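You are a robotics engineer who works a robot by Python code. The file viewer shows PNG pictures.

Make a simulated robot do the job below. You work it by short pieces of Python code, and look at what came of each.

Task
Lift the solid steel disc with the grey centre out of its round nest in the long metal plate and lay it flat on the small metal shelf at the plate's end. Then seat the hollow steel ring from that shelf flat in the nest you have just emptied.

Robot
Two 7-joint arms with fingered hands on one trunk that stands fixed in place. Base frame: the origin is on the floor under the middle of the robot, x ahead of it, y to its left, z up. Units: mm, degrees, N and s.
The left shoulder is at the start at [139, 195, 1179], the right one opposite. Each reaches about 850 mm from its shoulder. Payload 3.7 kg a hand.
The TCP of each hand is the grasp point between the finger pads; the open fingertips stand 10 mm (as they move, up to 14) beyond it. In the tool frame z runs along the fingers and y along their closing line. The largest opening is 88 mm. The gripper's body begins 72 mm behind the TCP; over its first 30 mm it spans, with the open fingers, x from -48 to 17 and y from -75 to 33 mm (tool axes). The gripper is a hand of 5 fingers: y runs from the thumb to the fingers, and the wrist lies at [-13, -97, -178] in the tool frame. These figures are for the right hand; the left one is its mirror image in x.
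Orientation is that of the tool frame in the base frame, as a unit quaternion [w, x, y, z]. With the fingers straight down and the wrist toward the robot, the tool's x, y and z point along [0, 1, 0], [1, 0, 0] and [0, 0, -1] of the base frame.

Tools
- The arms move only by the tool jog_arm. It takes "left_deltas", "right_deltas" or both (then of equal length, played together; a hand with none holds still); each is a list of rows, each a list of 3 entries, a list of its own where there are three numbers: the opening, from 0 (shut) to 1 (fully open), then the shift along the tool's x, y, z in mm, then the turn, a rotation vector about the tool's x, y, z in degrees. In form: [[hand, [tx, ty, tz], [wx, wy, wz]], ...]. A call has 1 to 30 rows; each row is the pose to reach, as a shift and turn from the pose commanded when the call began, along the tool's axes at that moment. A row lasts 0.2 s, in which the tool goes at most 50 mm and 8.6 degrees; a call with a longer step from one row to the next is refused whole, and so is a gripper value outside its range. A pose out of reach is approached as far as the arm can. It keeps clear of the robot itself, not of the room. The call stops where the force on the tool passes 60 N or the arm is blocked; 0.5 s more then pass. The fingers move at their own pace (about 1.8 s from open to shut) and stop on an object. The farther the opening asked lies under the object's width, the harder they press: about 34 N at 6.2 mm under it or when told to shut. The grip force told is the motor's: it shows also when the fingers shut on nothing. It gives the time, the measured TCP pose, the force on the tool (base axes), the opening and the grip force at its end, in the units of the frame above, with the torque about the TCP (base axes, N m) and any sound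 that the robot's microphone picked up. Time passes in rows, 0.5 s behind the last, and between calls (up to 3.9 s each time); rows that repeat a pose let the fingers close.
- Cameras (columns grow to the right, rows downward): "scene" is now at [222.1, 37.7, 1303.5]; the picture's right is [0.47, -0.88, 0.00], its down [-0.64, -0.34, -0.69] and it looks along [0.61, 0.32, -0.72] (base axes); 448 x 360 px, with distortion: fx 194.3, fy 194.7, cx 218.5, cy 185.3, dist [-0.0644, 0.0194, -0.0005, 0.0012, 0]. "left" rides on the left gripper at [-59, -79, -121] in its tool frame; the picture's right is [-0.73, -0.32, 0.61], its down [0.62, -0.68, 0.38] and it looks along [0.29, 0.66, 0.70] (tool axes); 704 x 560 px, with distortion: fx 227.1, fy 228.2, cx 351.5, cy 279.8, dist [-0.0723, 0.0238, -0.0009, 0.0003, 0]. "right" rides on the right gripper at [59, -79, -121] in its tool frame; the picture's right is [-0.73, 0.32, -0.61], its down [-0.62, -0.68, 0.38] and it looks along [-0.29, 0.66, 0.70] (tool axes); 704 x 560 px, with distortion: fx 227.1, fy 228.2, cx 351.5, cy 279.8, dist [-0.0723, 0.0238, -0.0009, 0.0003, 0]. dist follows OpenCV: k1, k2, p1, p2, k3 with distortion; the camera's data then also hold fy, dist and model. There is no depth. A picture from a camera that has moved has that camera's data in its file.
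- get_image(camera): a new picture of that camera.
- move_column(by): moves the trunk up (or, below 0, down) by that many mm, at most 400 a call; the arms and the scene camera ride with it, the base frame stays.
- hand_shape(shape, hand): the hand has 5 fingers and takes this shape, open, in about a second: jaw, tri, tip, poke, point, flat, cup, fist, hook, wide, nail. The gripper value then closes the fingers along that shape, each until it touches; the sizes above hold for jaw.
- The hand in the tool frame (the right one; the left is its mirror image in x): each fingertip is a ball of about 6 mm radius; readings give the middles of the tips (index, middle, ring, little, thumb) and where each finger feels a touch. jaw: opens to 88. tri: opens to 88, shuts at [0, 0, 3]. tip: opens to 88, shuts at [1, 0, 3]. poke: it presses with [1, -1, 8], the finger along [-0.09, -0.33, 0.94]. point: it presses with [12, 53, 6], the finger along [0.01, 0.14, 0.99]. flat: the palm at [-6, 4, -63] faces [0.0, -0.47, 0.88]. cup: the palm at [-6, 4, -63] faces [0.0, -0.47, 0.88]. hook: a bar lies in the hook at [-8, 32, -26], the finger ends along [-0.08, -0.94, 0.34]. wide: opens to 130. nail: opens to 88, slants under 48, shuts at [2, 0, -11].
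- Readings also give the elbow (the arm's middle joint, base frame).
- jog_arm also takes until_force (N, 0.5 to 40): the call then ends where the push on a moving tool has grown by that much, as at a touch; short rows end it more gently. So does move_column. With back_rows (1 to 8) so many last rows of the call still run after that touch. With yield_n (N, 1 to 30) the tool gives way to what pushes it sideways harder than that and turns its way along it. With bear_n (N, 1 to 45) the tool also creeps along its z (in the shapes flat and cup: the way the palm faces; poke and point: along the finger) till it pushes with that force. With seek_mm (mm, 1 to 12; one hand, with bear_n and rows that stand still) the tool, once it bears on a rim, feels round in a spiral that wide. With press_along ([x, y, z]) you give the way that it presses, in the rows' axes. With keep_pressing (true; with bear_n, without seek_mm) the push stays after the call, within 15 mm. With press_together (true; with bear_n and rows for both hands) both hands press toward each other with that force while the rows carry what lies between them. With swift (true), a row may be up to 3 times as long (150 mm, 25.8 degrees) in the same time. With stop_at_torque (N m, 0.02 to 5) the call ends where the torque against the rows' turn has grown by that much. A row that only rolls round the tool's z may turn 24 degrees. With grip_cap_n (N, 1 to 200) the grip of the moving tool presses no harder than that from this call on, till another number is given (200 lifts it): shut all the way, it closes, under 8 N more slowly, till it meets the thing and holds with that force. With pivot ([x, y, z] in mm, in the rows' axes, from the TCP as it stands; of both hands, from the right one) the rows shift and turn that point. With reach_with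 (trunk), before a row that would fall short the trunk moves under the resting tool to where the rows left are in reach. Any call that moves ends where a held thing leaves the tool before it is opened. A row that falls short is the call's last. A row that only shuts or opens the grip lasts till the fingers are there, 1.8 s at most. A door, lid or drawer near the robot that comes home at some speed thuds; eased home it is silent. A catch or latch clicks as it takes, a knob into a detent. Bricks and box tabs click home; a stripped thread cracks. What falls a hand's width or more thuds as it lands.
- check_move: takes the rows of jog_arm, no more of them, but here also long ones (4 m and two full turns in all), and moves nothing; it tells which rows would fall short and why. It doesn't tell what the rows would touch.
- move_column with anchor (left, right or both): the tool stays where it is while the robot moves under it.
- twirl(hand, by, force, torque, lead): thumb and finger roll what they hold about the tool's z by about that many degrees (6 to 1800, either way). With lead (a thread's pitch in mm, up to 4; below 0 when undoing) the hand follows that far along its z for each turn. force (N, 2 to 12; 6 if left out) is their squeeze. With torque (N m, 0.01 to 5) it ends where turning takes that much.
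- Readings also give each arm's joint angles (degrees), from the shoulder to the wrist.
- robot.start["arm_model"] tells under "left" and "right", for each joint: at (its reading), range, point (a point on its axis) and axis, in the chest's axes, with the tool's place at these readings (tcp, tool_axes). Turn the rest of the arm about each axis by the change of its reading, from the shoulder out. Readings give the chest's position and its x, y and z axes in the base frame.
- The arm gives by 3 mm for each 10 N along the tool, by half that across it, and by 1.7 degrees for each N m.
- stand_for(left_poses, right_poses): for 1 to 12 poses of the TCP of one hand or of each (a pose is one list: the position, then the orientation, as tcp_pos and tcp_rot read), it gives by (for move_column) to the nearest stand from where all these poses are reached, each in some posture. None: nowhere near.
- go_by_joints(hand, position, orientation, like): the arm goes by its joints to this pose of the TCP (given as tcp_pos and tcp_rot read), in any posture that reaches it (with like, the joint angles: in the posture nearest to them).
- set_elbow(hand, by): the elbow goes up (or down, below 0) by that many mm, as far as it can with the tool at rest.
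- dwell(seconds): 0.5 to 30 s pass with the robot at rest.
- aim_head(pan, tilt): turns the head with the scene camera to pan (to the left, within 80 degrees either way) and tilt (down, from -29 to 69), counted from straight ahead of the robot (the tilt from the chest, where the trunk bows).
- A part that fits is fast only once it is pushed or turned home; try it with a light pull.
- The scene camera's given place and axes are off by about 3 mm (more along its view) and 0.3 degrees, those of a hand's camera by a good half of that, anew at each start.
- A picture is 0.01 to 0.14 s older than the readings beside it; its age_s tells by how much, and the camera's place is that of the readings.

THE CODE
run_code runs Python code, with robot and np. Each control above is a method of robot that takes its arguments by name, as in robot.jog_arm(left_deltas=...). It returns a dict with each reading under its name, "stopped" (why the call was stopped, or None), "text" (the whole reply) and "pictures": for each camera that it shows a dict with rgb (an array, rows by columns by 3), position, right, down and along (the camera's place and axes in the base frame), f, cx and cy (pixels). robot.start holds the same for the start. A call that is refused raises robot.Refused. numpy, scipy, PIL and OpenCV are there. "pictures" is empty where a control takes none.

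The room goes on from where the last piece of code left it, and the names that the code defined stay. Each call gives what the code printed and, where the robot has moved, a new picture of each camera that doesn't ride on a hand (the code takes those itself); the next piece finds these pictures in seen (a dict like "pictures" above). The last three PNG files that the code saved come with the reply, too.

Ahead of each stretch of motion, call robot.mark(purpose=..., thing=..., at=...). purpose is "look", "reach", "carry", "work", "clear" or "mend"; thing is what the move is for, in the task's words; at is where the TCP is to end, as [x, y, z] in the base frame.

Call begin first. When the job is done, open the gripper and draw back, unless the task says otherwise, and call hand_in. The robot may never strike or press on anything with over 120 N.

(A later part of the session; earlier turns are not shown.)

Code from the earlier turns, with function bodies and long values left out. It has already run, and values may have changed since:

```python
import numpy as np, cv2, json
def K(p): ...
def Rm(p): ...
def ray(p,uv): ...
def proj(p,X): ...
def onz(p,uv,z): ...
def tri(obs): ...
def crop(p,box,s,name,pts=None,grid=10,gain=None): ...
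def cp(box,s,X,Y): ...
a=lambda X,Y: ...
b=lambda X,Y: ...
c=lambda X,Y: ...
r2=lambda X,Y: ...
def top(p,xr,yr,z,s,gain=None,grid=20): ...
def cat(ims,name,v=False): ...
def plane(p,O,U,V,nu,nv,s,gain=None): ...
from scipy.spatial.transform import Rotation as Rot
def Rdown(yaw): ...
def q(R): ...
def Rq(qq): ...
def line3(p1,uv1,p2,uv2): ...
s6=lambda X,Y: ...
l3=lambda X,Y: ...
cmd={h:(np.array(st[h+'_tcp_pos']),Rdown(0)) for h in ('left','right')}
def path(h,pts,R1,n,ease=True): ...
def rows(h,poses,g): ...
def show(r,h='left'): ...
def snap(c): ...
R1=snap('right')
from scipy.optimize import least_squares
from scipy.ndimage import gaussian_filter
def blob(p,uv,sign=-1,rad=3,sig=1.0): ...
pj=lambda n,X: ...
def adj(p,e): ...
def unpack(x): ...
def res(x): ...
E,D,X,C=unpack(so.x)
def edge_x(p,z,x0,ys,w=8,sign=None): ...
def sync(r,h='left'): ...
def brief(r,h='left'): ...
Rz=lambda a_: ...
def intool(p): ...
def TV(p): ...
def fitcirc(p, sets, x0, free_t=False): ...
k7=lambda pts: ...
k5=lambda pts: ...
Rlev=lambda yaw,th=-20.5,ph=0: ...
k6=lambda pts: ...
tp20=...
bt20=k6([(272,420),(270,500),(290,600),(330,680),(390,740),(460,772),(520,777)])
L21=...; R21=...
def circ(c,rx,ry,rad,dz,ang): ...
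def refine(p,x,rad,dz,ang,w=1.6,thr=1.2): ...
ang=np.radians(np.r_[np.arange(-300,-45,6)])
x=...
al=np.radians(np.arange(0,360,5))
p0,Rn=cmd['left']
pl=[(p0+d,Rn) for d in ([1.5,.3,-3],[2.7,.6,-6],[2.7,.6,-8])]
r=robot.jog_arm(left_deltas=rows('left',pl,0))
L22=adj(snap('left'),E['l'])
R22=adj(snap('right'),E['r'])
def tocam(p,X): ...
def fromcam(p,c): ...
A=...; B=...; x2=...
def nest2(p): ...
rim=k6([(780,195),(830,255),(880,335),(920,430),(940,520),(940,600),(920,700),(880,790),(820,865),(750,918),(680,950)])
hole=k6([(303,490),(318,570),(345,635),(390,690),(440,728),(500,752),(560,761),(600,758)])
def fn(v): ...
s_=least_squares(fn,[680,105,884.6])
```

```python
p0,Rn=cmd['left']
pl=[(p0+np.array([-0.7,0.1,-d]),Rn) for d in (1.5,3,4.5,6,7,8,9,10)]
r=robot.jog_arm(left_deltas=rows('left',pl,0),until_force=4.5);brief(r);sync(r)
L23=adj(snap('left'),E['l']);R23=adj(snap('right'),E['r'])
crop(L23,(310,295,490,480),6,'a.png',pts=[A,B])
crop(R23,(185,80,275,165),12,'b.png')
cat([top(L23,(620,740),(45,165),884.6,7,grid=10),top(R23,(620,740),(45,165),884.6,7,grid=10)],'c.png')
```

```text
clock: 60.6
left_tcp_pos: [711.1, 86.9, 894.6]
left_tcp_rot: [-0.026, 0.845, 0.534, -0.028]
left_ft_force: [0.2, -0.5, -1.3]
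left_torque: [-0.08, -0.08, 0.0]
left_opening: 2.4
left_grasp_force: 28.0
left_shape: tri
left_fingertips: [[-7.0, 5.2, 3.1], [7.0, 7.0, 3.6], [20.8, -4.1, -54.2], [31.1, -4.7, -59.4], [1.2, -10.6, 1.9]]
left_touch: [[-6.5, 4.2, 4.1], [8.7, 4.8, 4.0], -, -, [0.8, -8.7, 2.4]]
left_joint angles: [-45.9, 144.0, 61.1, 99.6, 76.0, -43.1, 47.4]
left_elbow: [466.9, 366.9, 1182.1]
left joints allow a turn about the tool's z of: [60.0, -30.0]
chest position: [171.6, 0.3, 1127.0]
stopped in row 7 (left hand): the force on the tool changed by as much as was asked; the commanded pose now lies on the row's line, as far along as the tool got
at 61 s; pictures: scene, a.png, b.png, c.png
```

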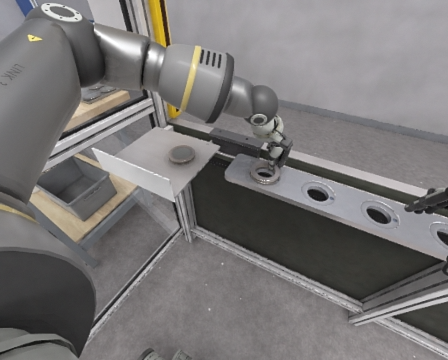

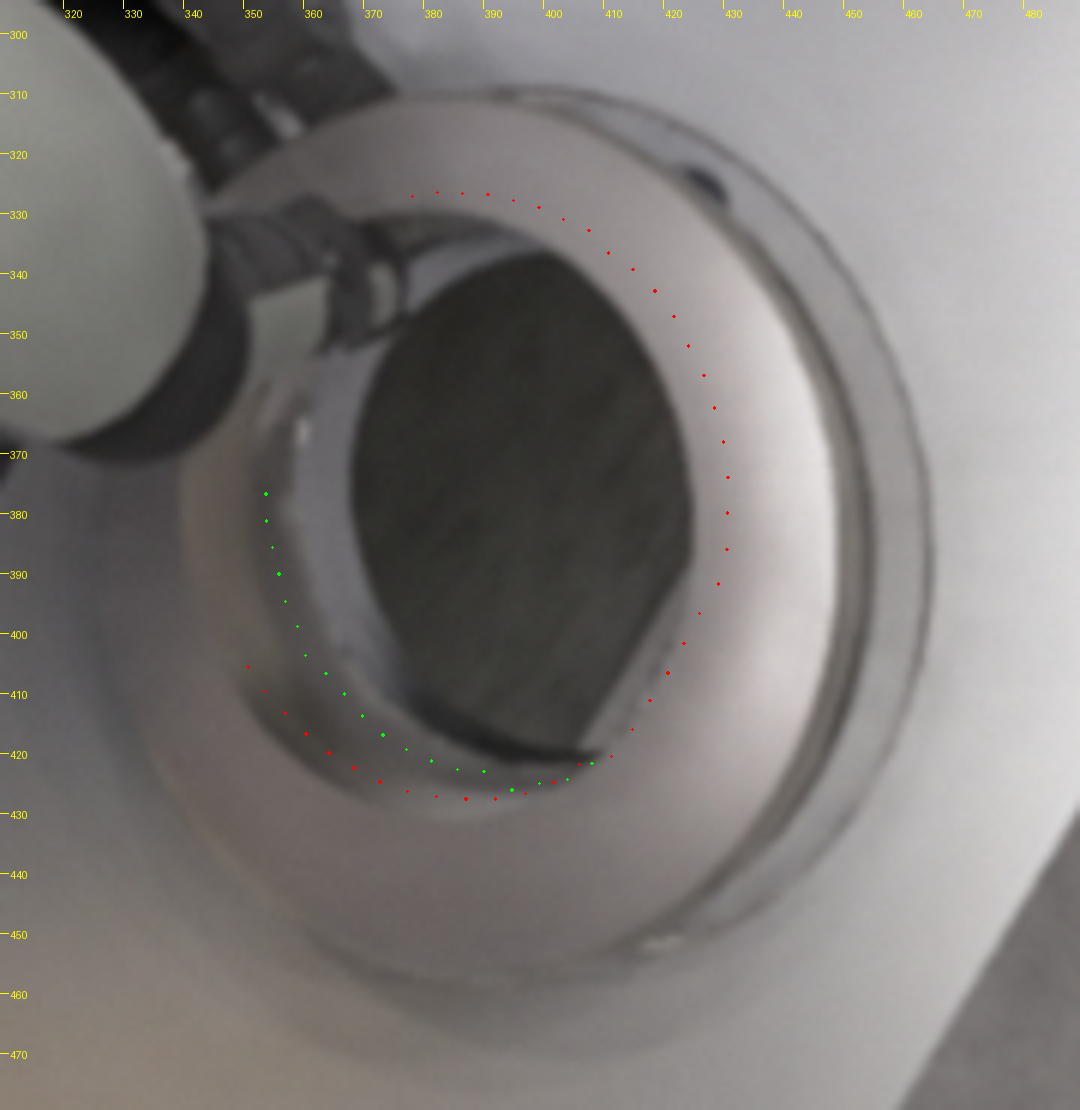

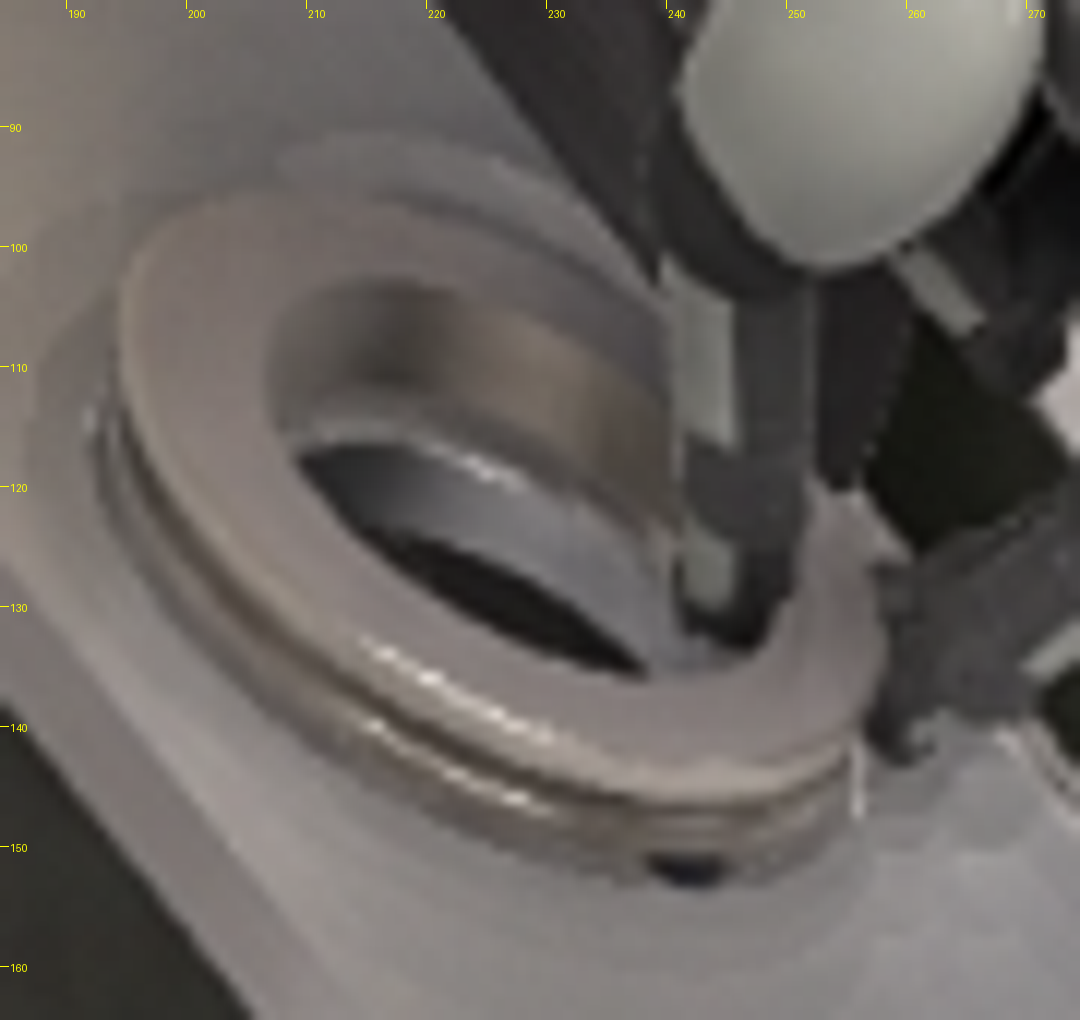

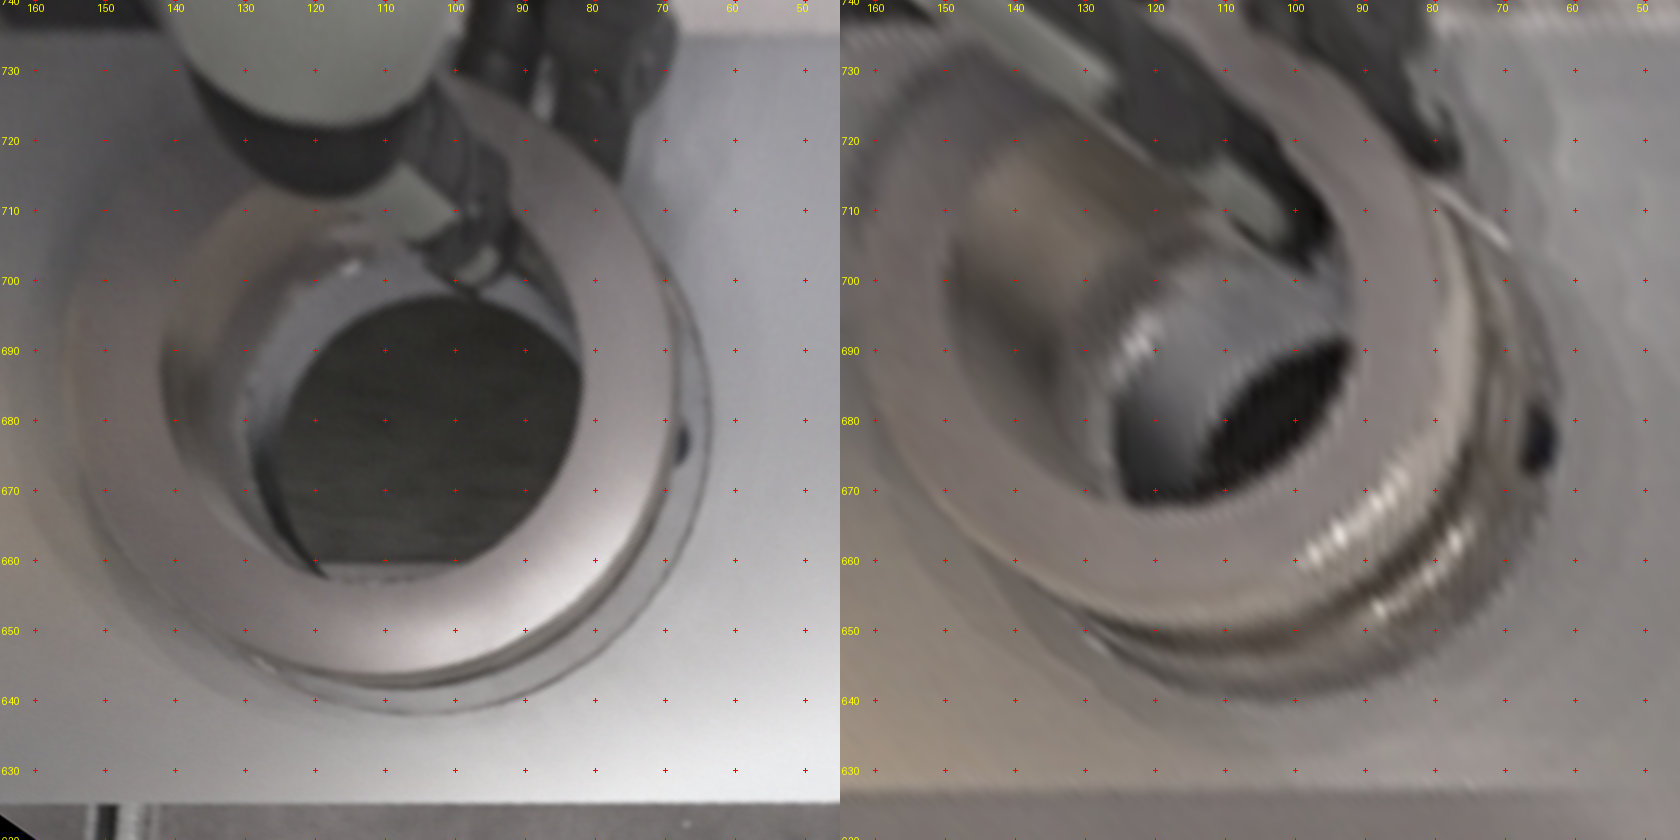

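```python
def fitall(p,x0):
    x_=np.array(x0,float)
    for w in (2.0,1.2,0.9):
        A=refine(p,x_,27.4,0,ang,w=w,thr=.8);B=refine(p,x_,27.4,12.5,np.radians(np.arange(40,150,6)),w=w,thr=.8)
        x_,e=fitcirc(p,[(A,27.4,0)]+([(B,27.4,12.5)] if len(B) else []),x_)
    return x_,e,A,B
tp23=k6([(420,212),(480,218),(550,252),(615,310),(665,395),(690,480),(693,560),(672,650),(625,735),(560,795),(470,820),(380,803),(300,758),(238,690),(197,600),(180,500)])
x3,e=fitcirc(L23,[(tp23,27.4,0)],x2);print(x3,e)
x3,e,A3,B3=fitall(L23,x3);print(x3,e,len(A3),len(B3))
rim=k6([(540,86),(620,100),(700,135),(780,195),(850,290),(905,400),(930,510),(932,590),(912,700),(870,795),(810,865),(745,915),(680,945)])
s_=least_squares(lambda v:np.r_[np.linalg.norm(onz(L23,rim,v[2])[:,:2]-v[:2],axis=1)-41.7,(v[2]-884.6)/2],[680,105,884.6]);print('nest',s_.x.round(2),s_.fun.round(1))
crop(L23,(310,295,490,480),6,'a.png',pts=[A3,B3,rim],gain=(50,200))
crop(R23,(185,80,275,165),12,'b.png',pts=[proj(R23,circ(x3[:3],x3[3],x3[4],27.4,0,al)),proj(R23,circ([s_.x[0],s_.x[1],884.6],0,0,41.7,0,al))])
S23=adj(snap('scene'),E['s']);crop(S23,(235,145,300,200),14,'c.png')
```

```text
[681.1 108.1 897.5  -2.1  -3.4] 0.12
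[681.7 108.  896.3   1.1  -1.2] 0.31 42 18
nest [679.67 105.22 884.76] [ 0.3  0.1 -0.  -0.1 -0.6 -0.1  0.1  0.2  0.3  0.3 -0.  -0.1 -0.2  0.1]
at 61 s; pictures: a.png, b.png, c.png
```

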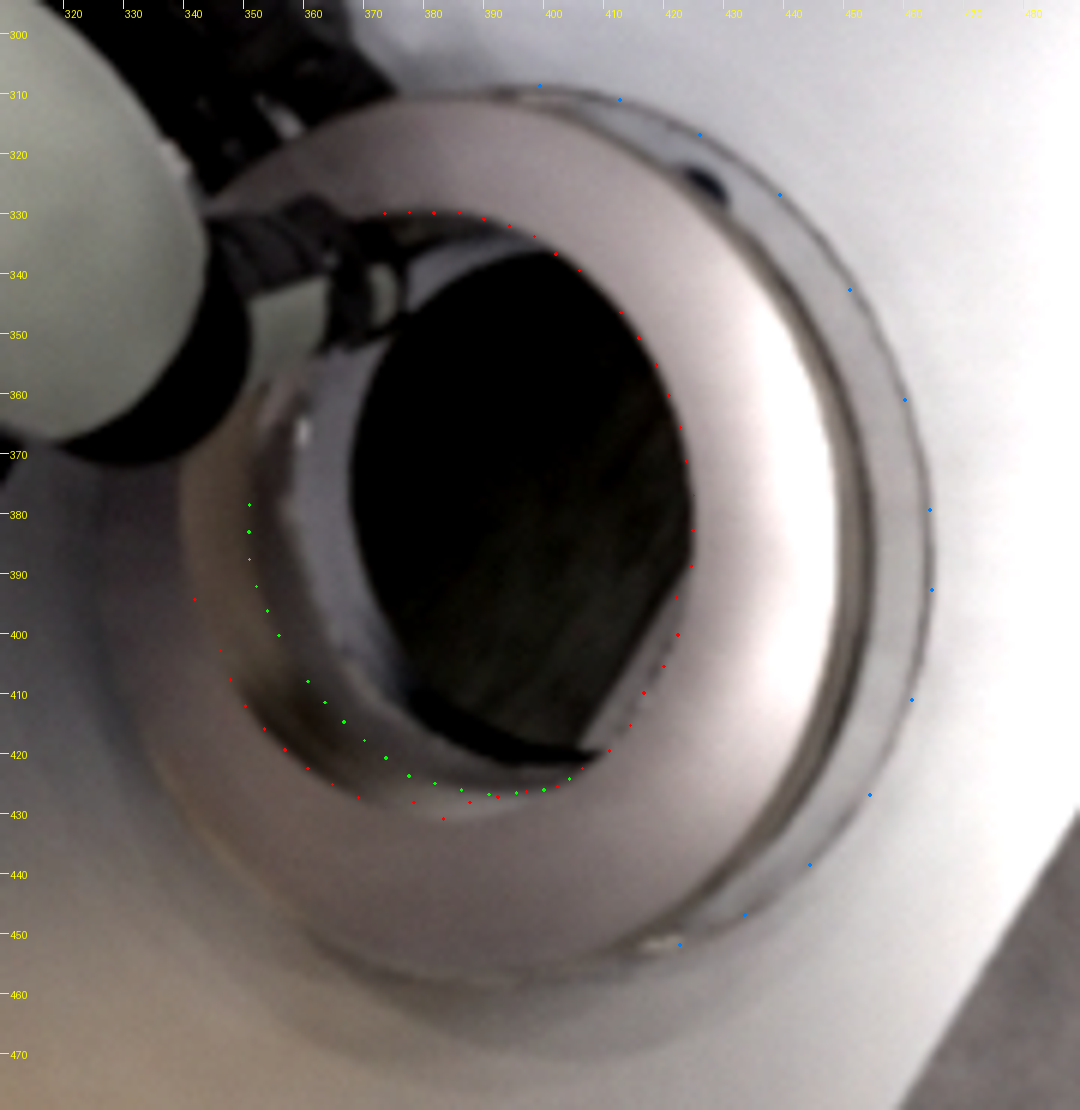

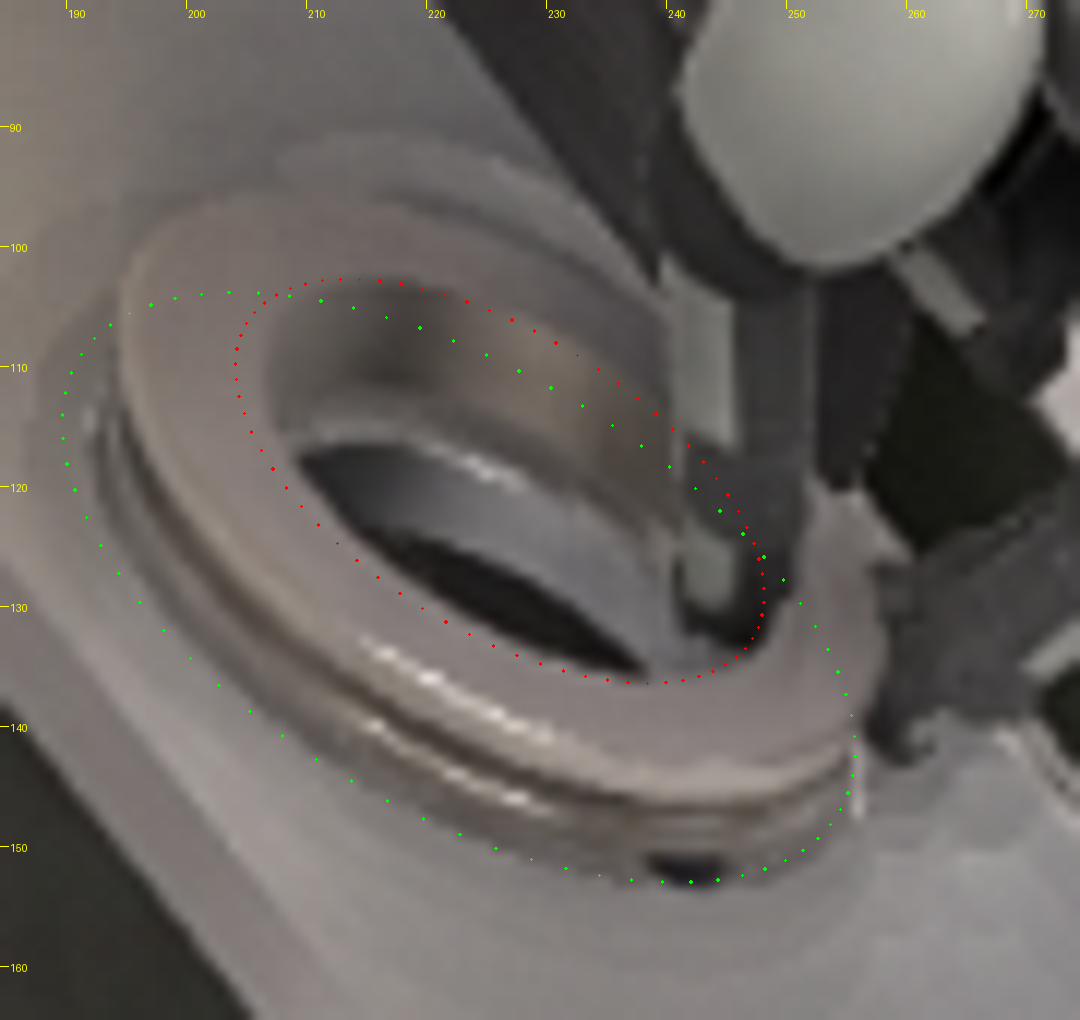

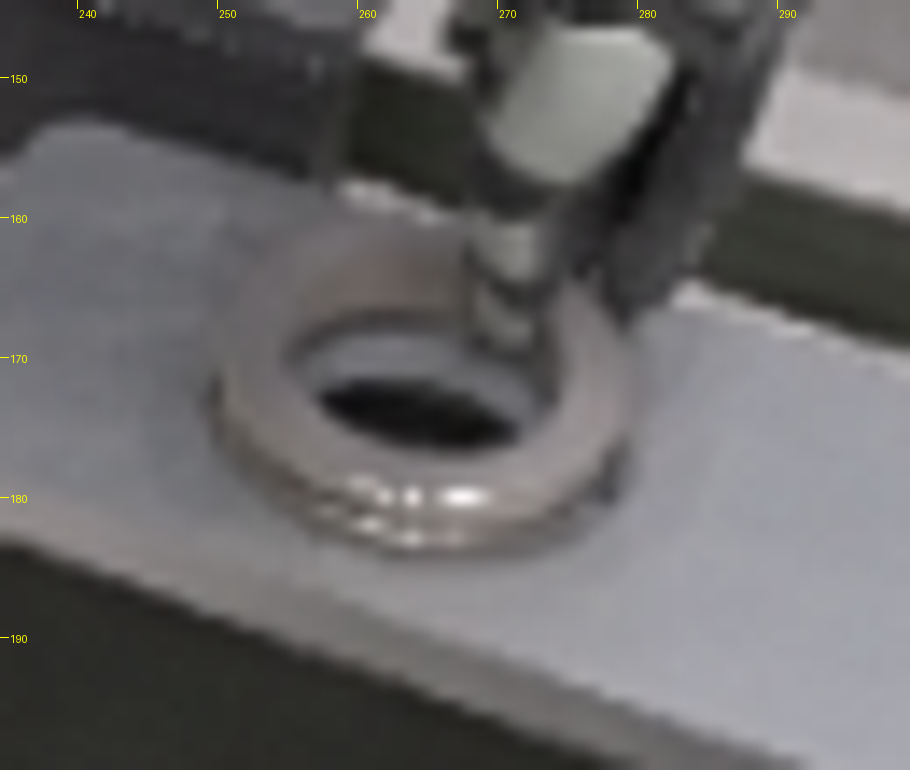

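```python
p0,Rn=cmd['left']
pl=[(p0+np.array(d),Rn) for d in ([-0.9,-1.5,0.2],[-1.7,-2.9,0],[-1.7,-2.9,0])]
r=robot.jog_arm(left_deltas=rows('left',pl,0));brief(r);sync(r)
L24=adj(snap('left'),E['l']);R24=adj(snap('right'),E['r'])
x4=np.r_[fromcam(L24,tocam(L23,x3[:3])),x3[3:]];print('carried',x4.round(1))
x4,e,A4,B4=fitall(L24,x4);print(x4,e,len(A4),len(B4))
crop(L24,(310,295,490,480),6,'a.png',pts=[A4,B4],gain=(50,200))
crop(R24,(185,80,275,165),12,'b.png')
cat([top(L24,(620,740),(45,165),884.6,7,grid=10),top(L24,(620,740),(45,165),x4[2],7,grid=10)],'c.png')
```

```text
clock: 61.5
left_tcp_pos: [708.3, 86.6, 894.7]
left_tcp_rot: [-0.027, 0.845, 0.534, -0.027]
left_ft_force: [0.5, 0.7, 0.4]
left_torque: [-0.05, -0.12, 0.03]
left_opening: 2.4
left_grasp_force: 28.0
left_shape: tri
left_fingertips: [[-7.0, 5.2, 3.1], [7.0, 7.0, 3.6], [20.8, -4.1, -54.2], [31.1, -4.7, -59.4], [1.2, -10.6, 1.9]]
left_touch: [[-6.2, 3.7, 3.5], [7.6, 4.9, 4.1], -, -, [1.0, -8.0, 2.4]]
left_joint angles: [-45.9, 144.2, 61.1, 100.1, 75.4, -43.2, 48.3]
left_elbow: [469.2, 366.8, 1185.2]
left joints allow a turn about the tool's z of: [60.0, -30.0]
chest position: [171.4, 0.4, 1127.1]
carried [679.5 104.6 895.6   1.1  -1.2]
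[678.8 103.8 896.6   0.1  -0.9] 0.21 42 19
at 62 s; pictures: scene, a.png, b.png, c.png
```

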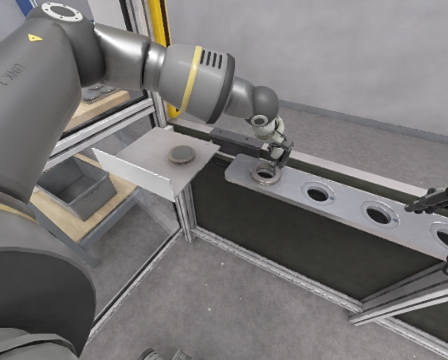

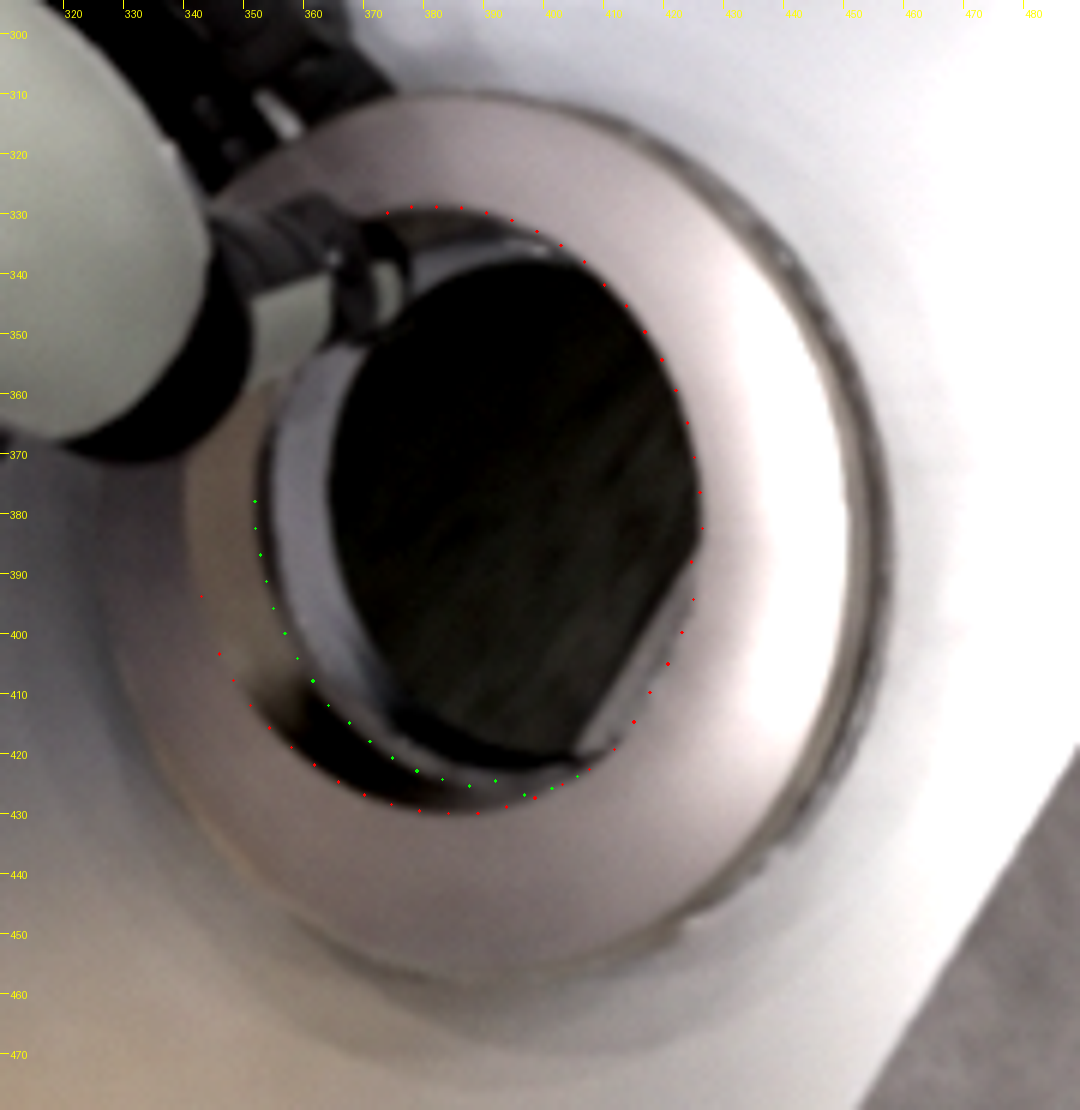

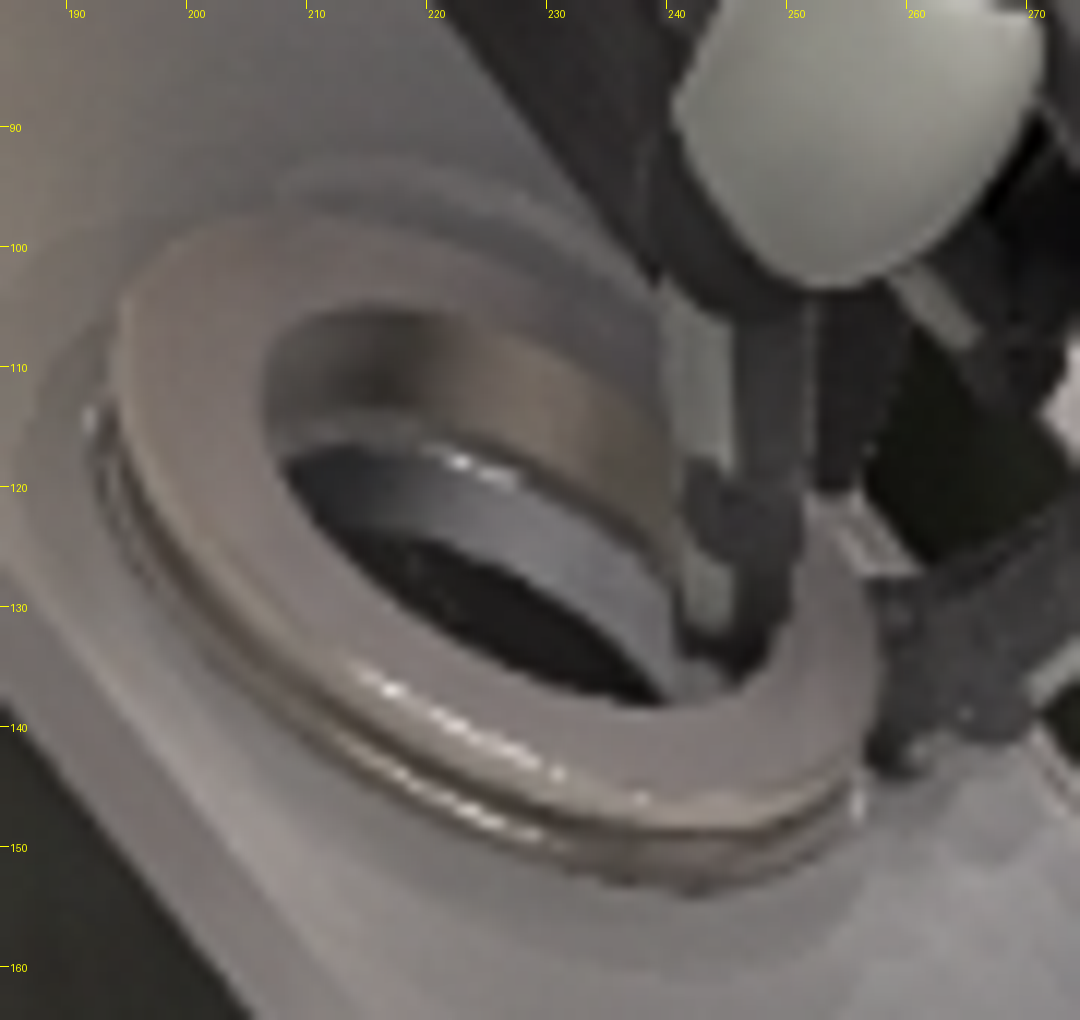

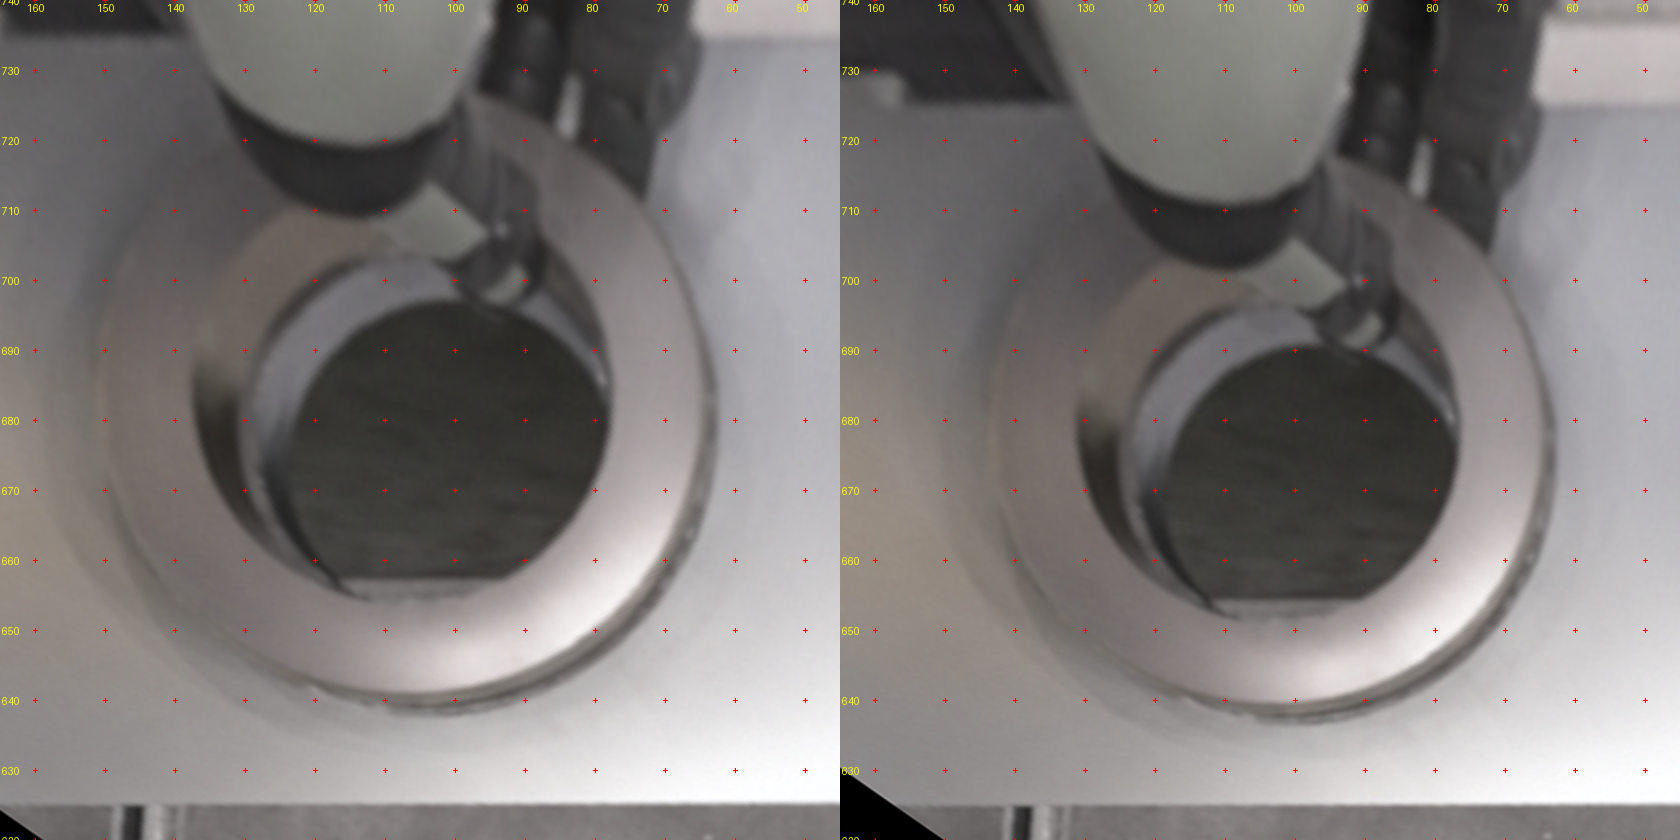

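```python
p0,Rn=cmd['left']
p1=p0+np.array([0.6,0.3,-0.7])
robot.mark(purpose='clear',thing='hollow steel ring',at=[float(v) for v in p1+[0,0,20]])
pl=[(p1,Rn)]*4+[(p1+[0,0,8],Rn),(p1+[0,0,20],Rn)]
r=robot.jog_arm(left_deltas=rows('left',pl,[0,0.3,0.3,0.3,0.3,0.3]));brief(r);sync(r)
L25=adj(snap('left'),E['l']);R25=adj(snap('right'),E['r'])
x5,e,A5,B5=fitall(L25,[680,104.3,893.6,0,0]);print(x5,e,len(A5),len(B5))
crop(L25,(320,295,500,480),6,'a.png',pts=[A5,B5],gain=(50,220))
crop(R25,(185,80,275,165),12,'b.png')
cat([top(L25,(620,740),(45,165),884.6,7,grid=10),top(R25,(620,740),(45,165),893.5,7,grid=10)],'c.png')
```

```text
clock: 64.2
left_tcp_pos: [709.4, 84.5, 912.3]
left_tcp_rot: [-0.029, 0.844, 0.534, -0.029]
left_ft_force: [0.6, -0.9, 0.3]
left_torque: [-0.03, 0.03, -0.01]
left_opening: 27.0
left_grasp_force: 0.0
left_shape: tri
left_fingertips: [[-7.7, 20.0, 2.5], [6.9, 18.5, 3.5], [21.2, -5.7, -45.8], [29.9, -7.1, -51.2], [-0.6, -19.3, 1.8]]
left_joint angles: [-43.9, 144.0, 61.6, 100.1, 78.5, -44.5, 46.4]
left_elbow: [465.4, 368.7, 1193.5]
left joints allow a turn about the tool's z of: [60.0, -30.0]
chest position: [171.6, 0.3, 1127.0]
[681.1 106.9 888.8  -3.2  -1.1] 0.36 38 19
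at 64 s; pictures: scene, a.png, b.png, c.png
```

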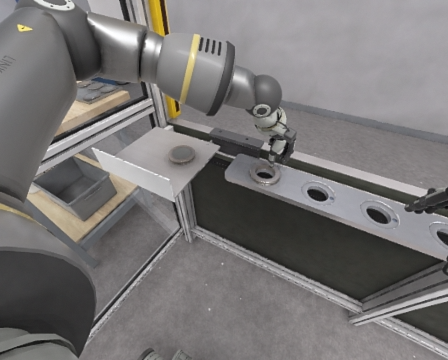

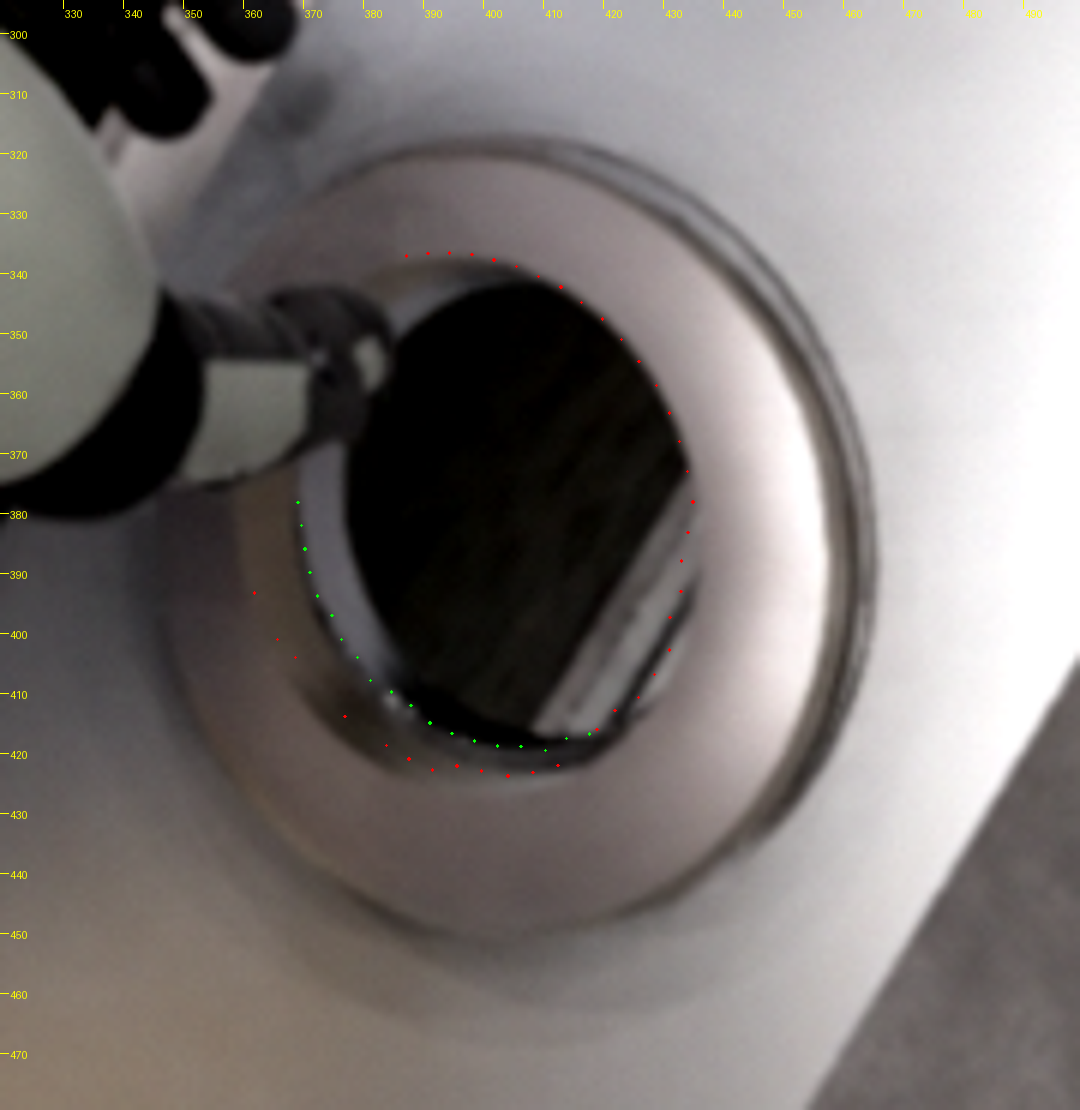

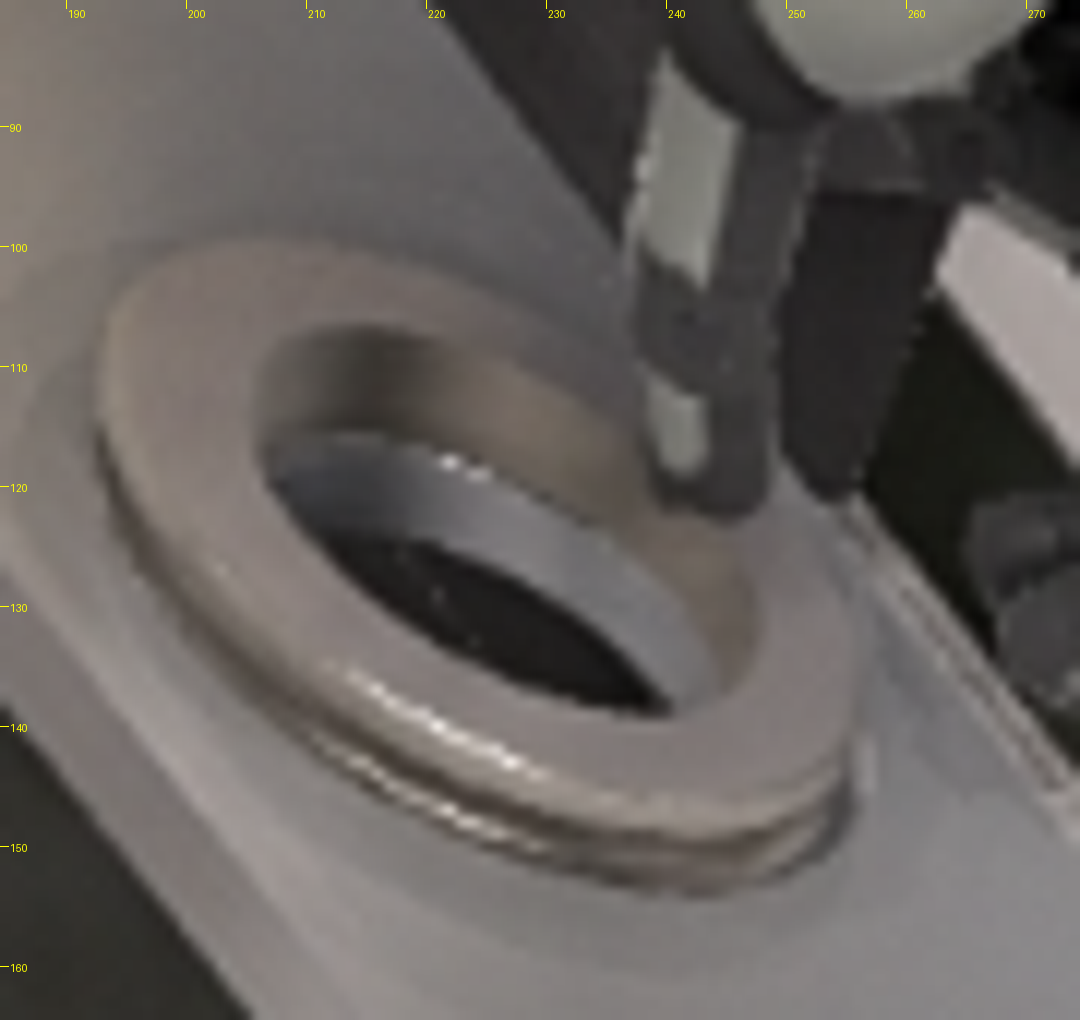

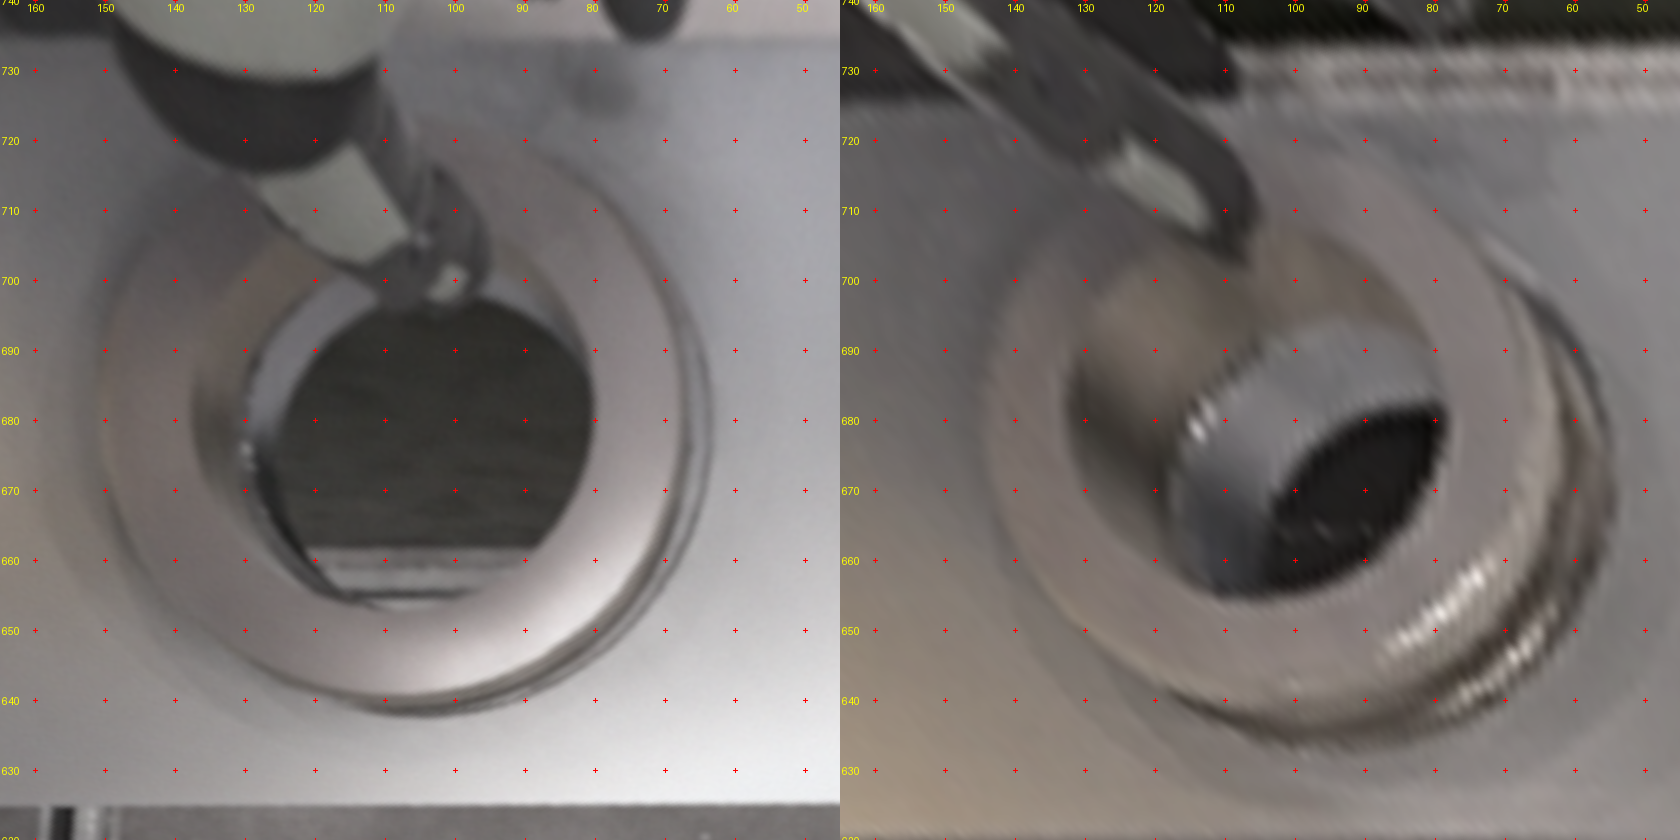

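```python
def avg(cam,e,n=6):
    ps=[snap(cam) for _ in range(n)]
    p=dict(ps[0]);m=np.mean([q_['rgb'].mean() for q_ in ps])
    p['rgb']=np.clip(np.mean([q_['rgb'].astype(float) for q_ in ps],0),0,255).round().astype(np.uint8)
    print(cam,np.round([q_['position'] for q_ in ps],1).std(0).round(2))
    return adj(p,e)
La=avg('left',E['l']);Ra=avg('right',E['r']);Sa=avg('scene',E['s'])
crop(La,(335,305,480,460),7,'a.png',gain=(50,200))
crop(Ra,(185,90,265,165),14,'b.png',gain=(50,180))
cat([top(Ra,(620,740),(45,165),884.6,7,grid=10,gain=(40,200)),top(adj(R1,E['r']),(620,740),(45,165),884.6,7,grid=10,gain=(40,200))],'c.png')
print(nest2(La),nest2(Ra))
```

```text
left [0. 0. 0.]
right [0. 0. 0.]
scene [0. 0. 0.]
[679.6  -33.67] [681.19 -35.17]
at 64 s; pictures: a.png, b.png, c.png
```

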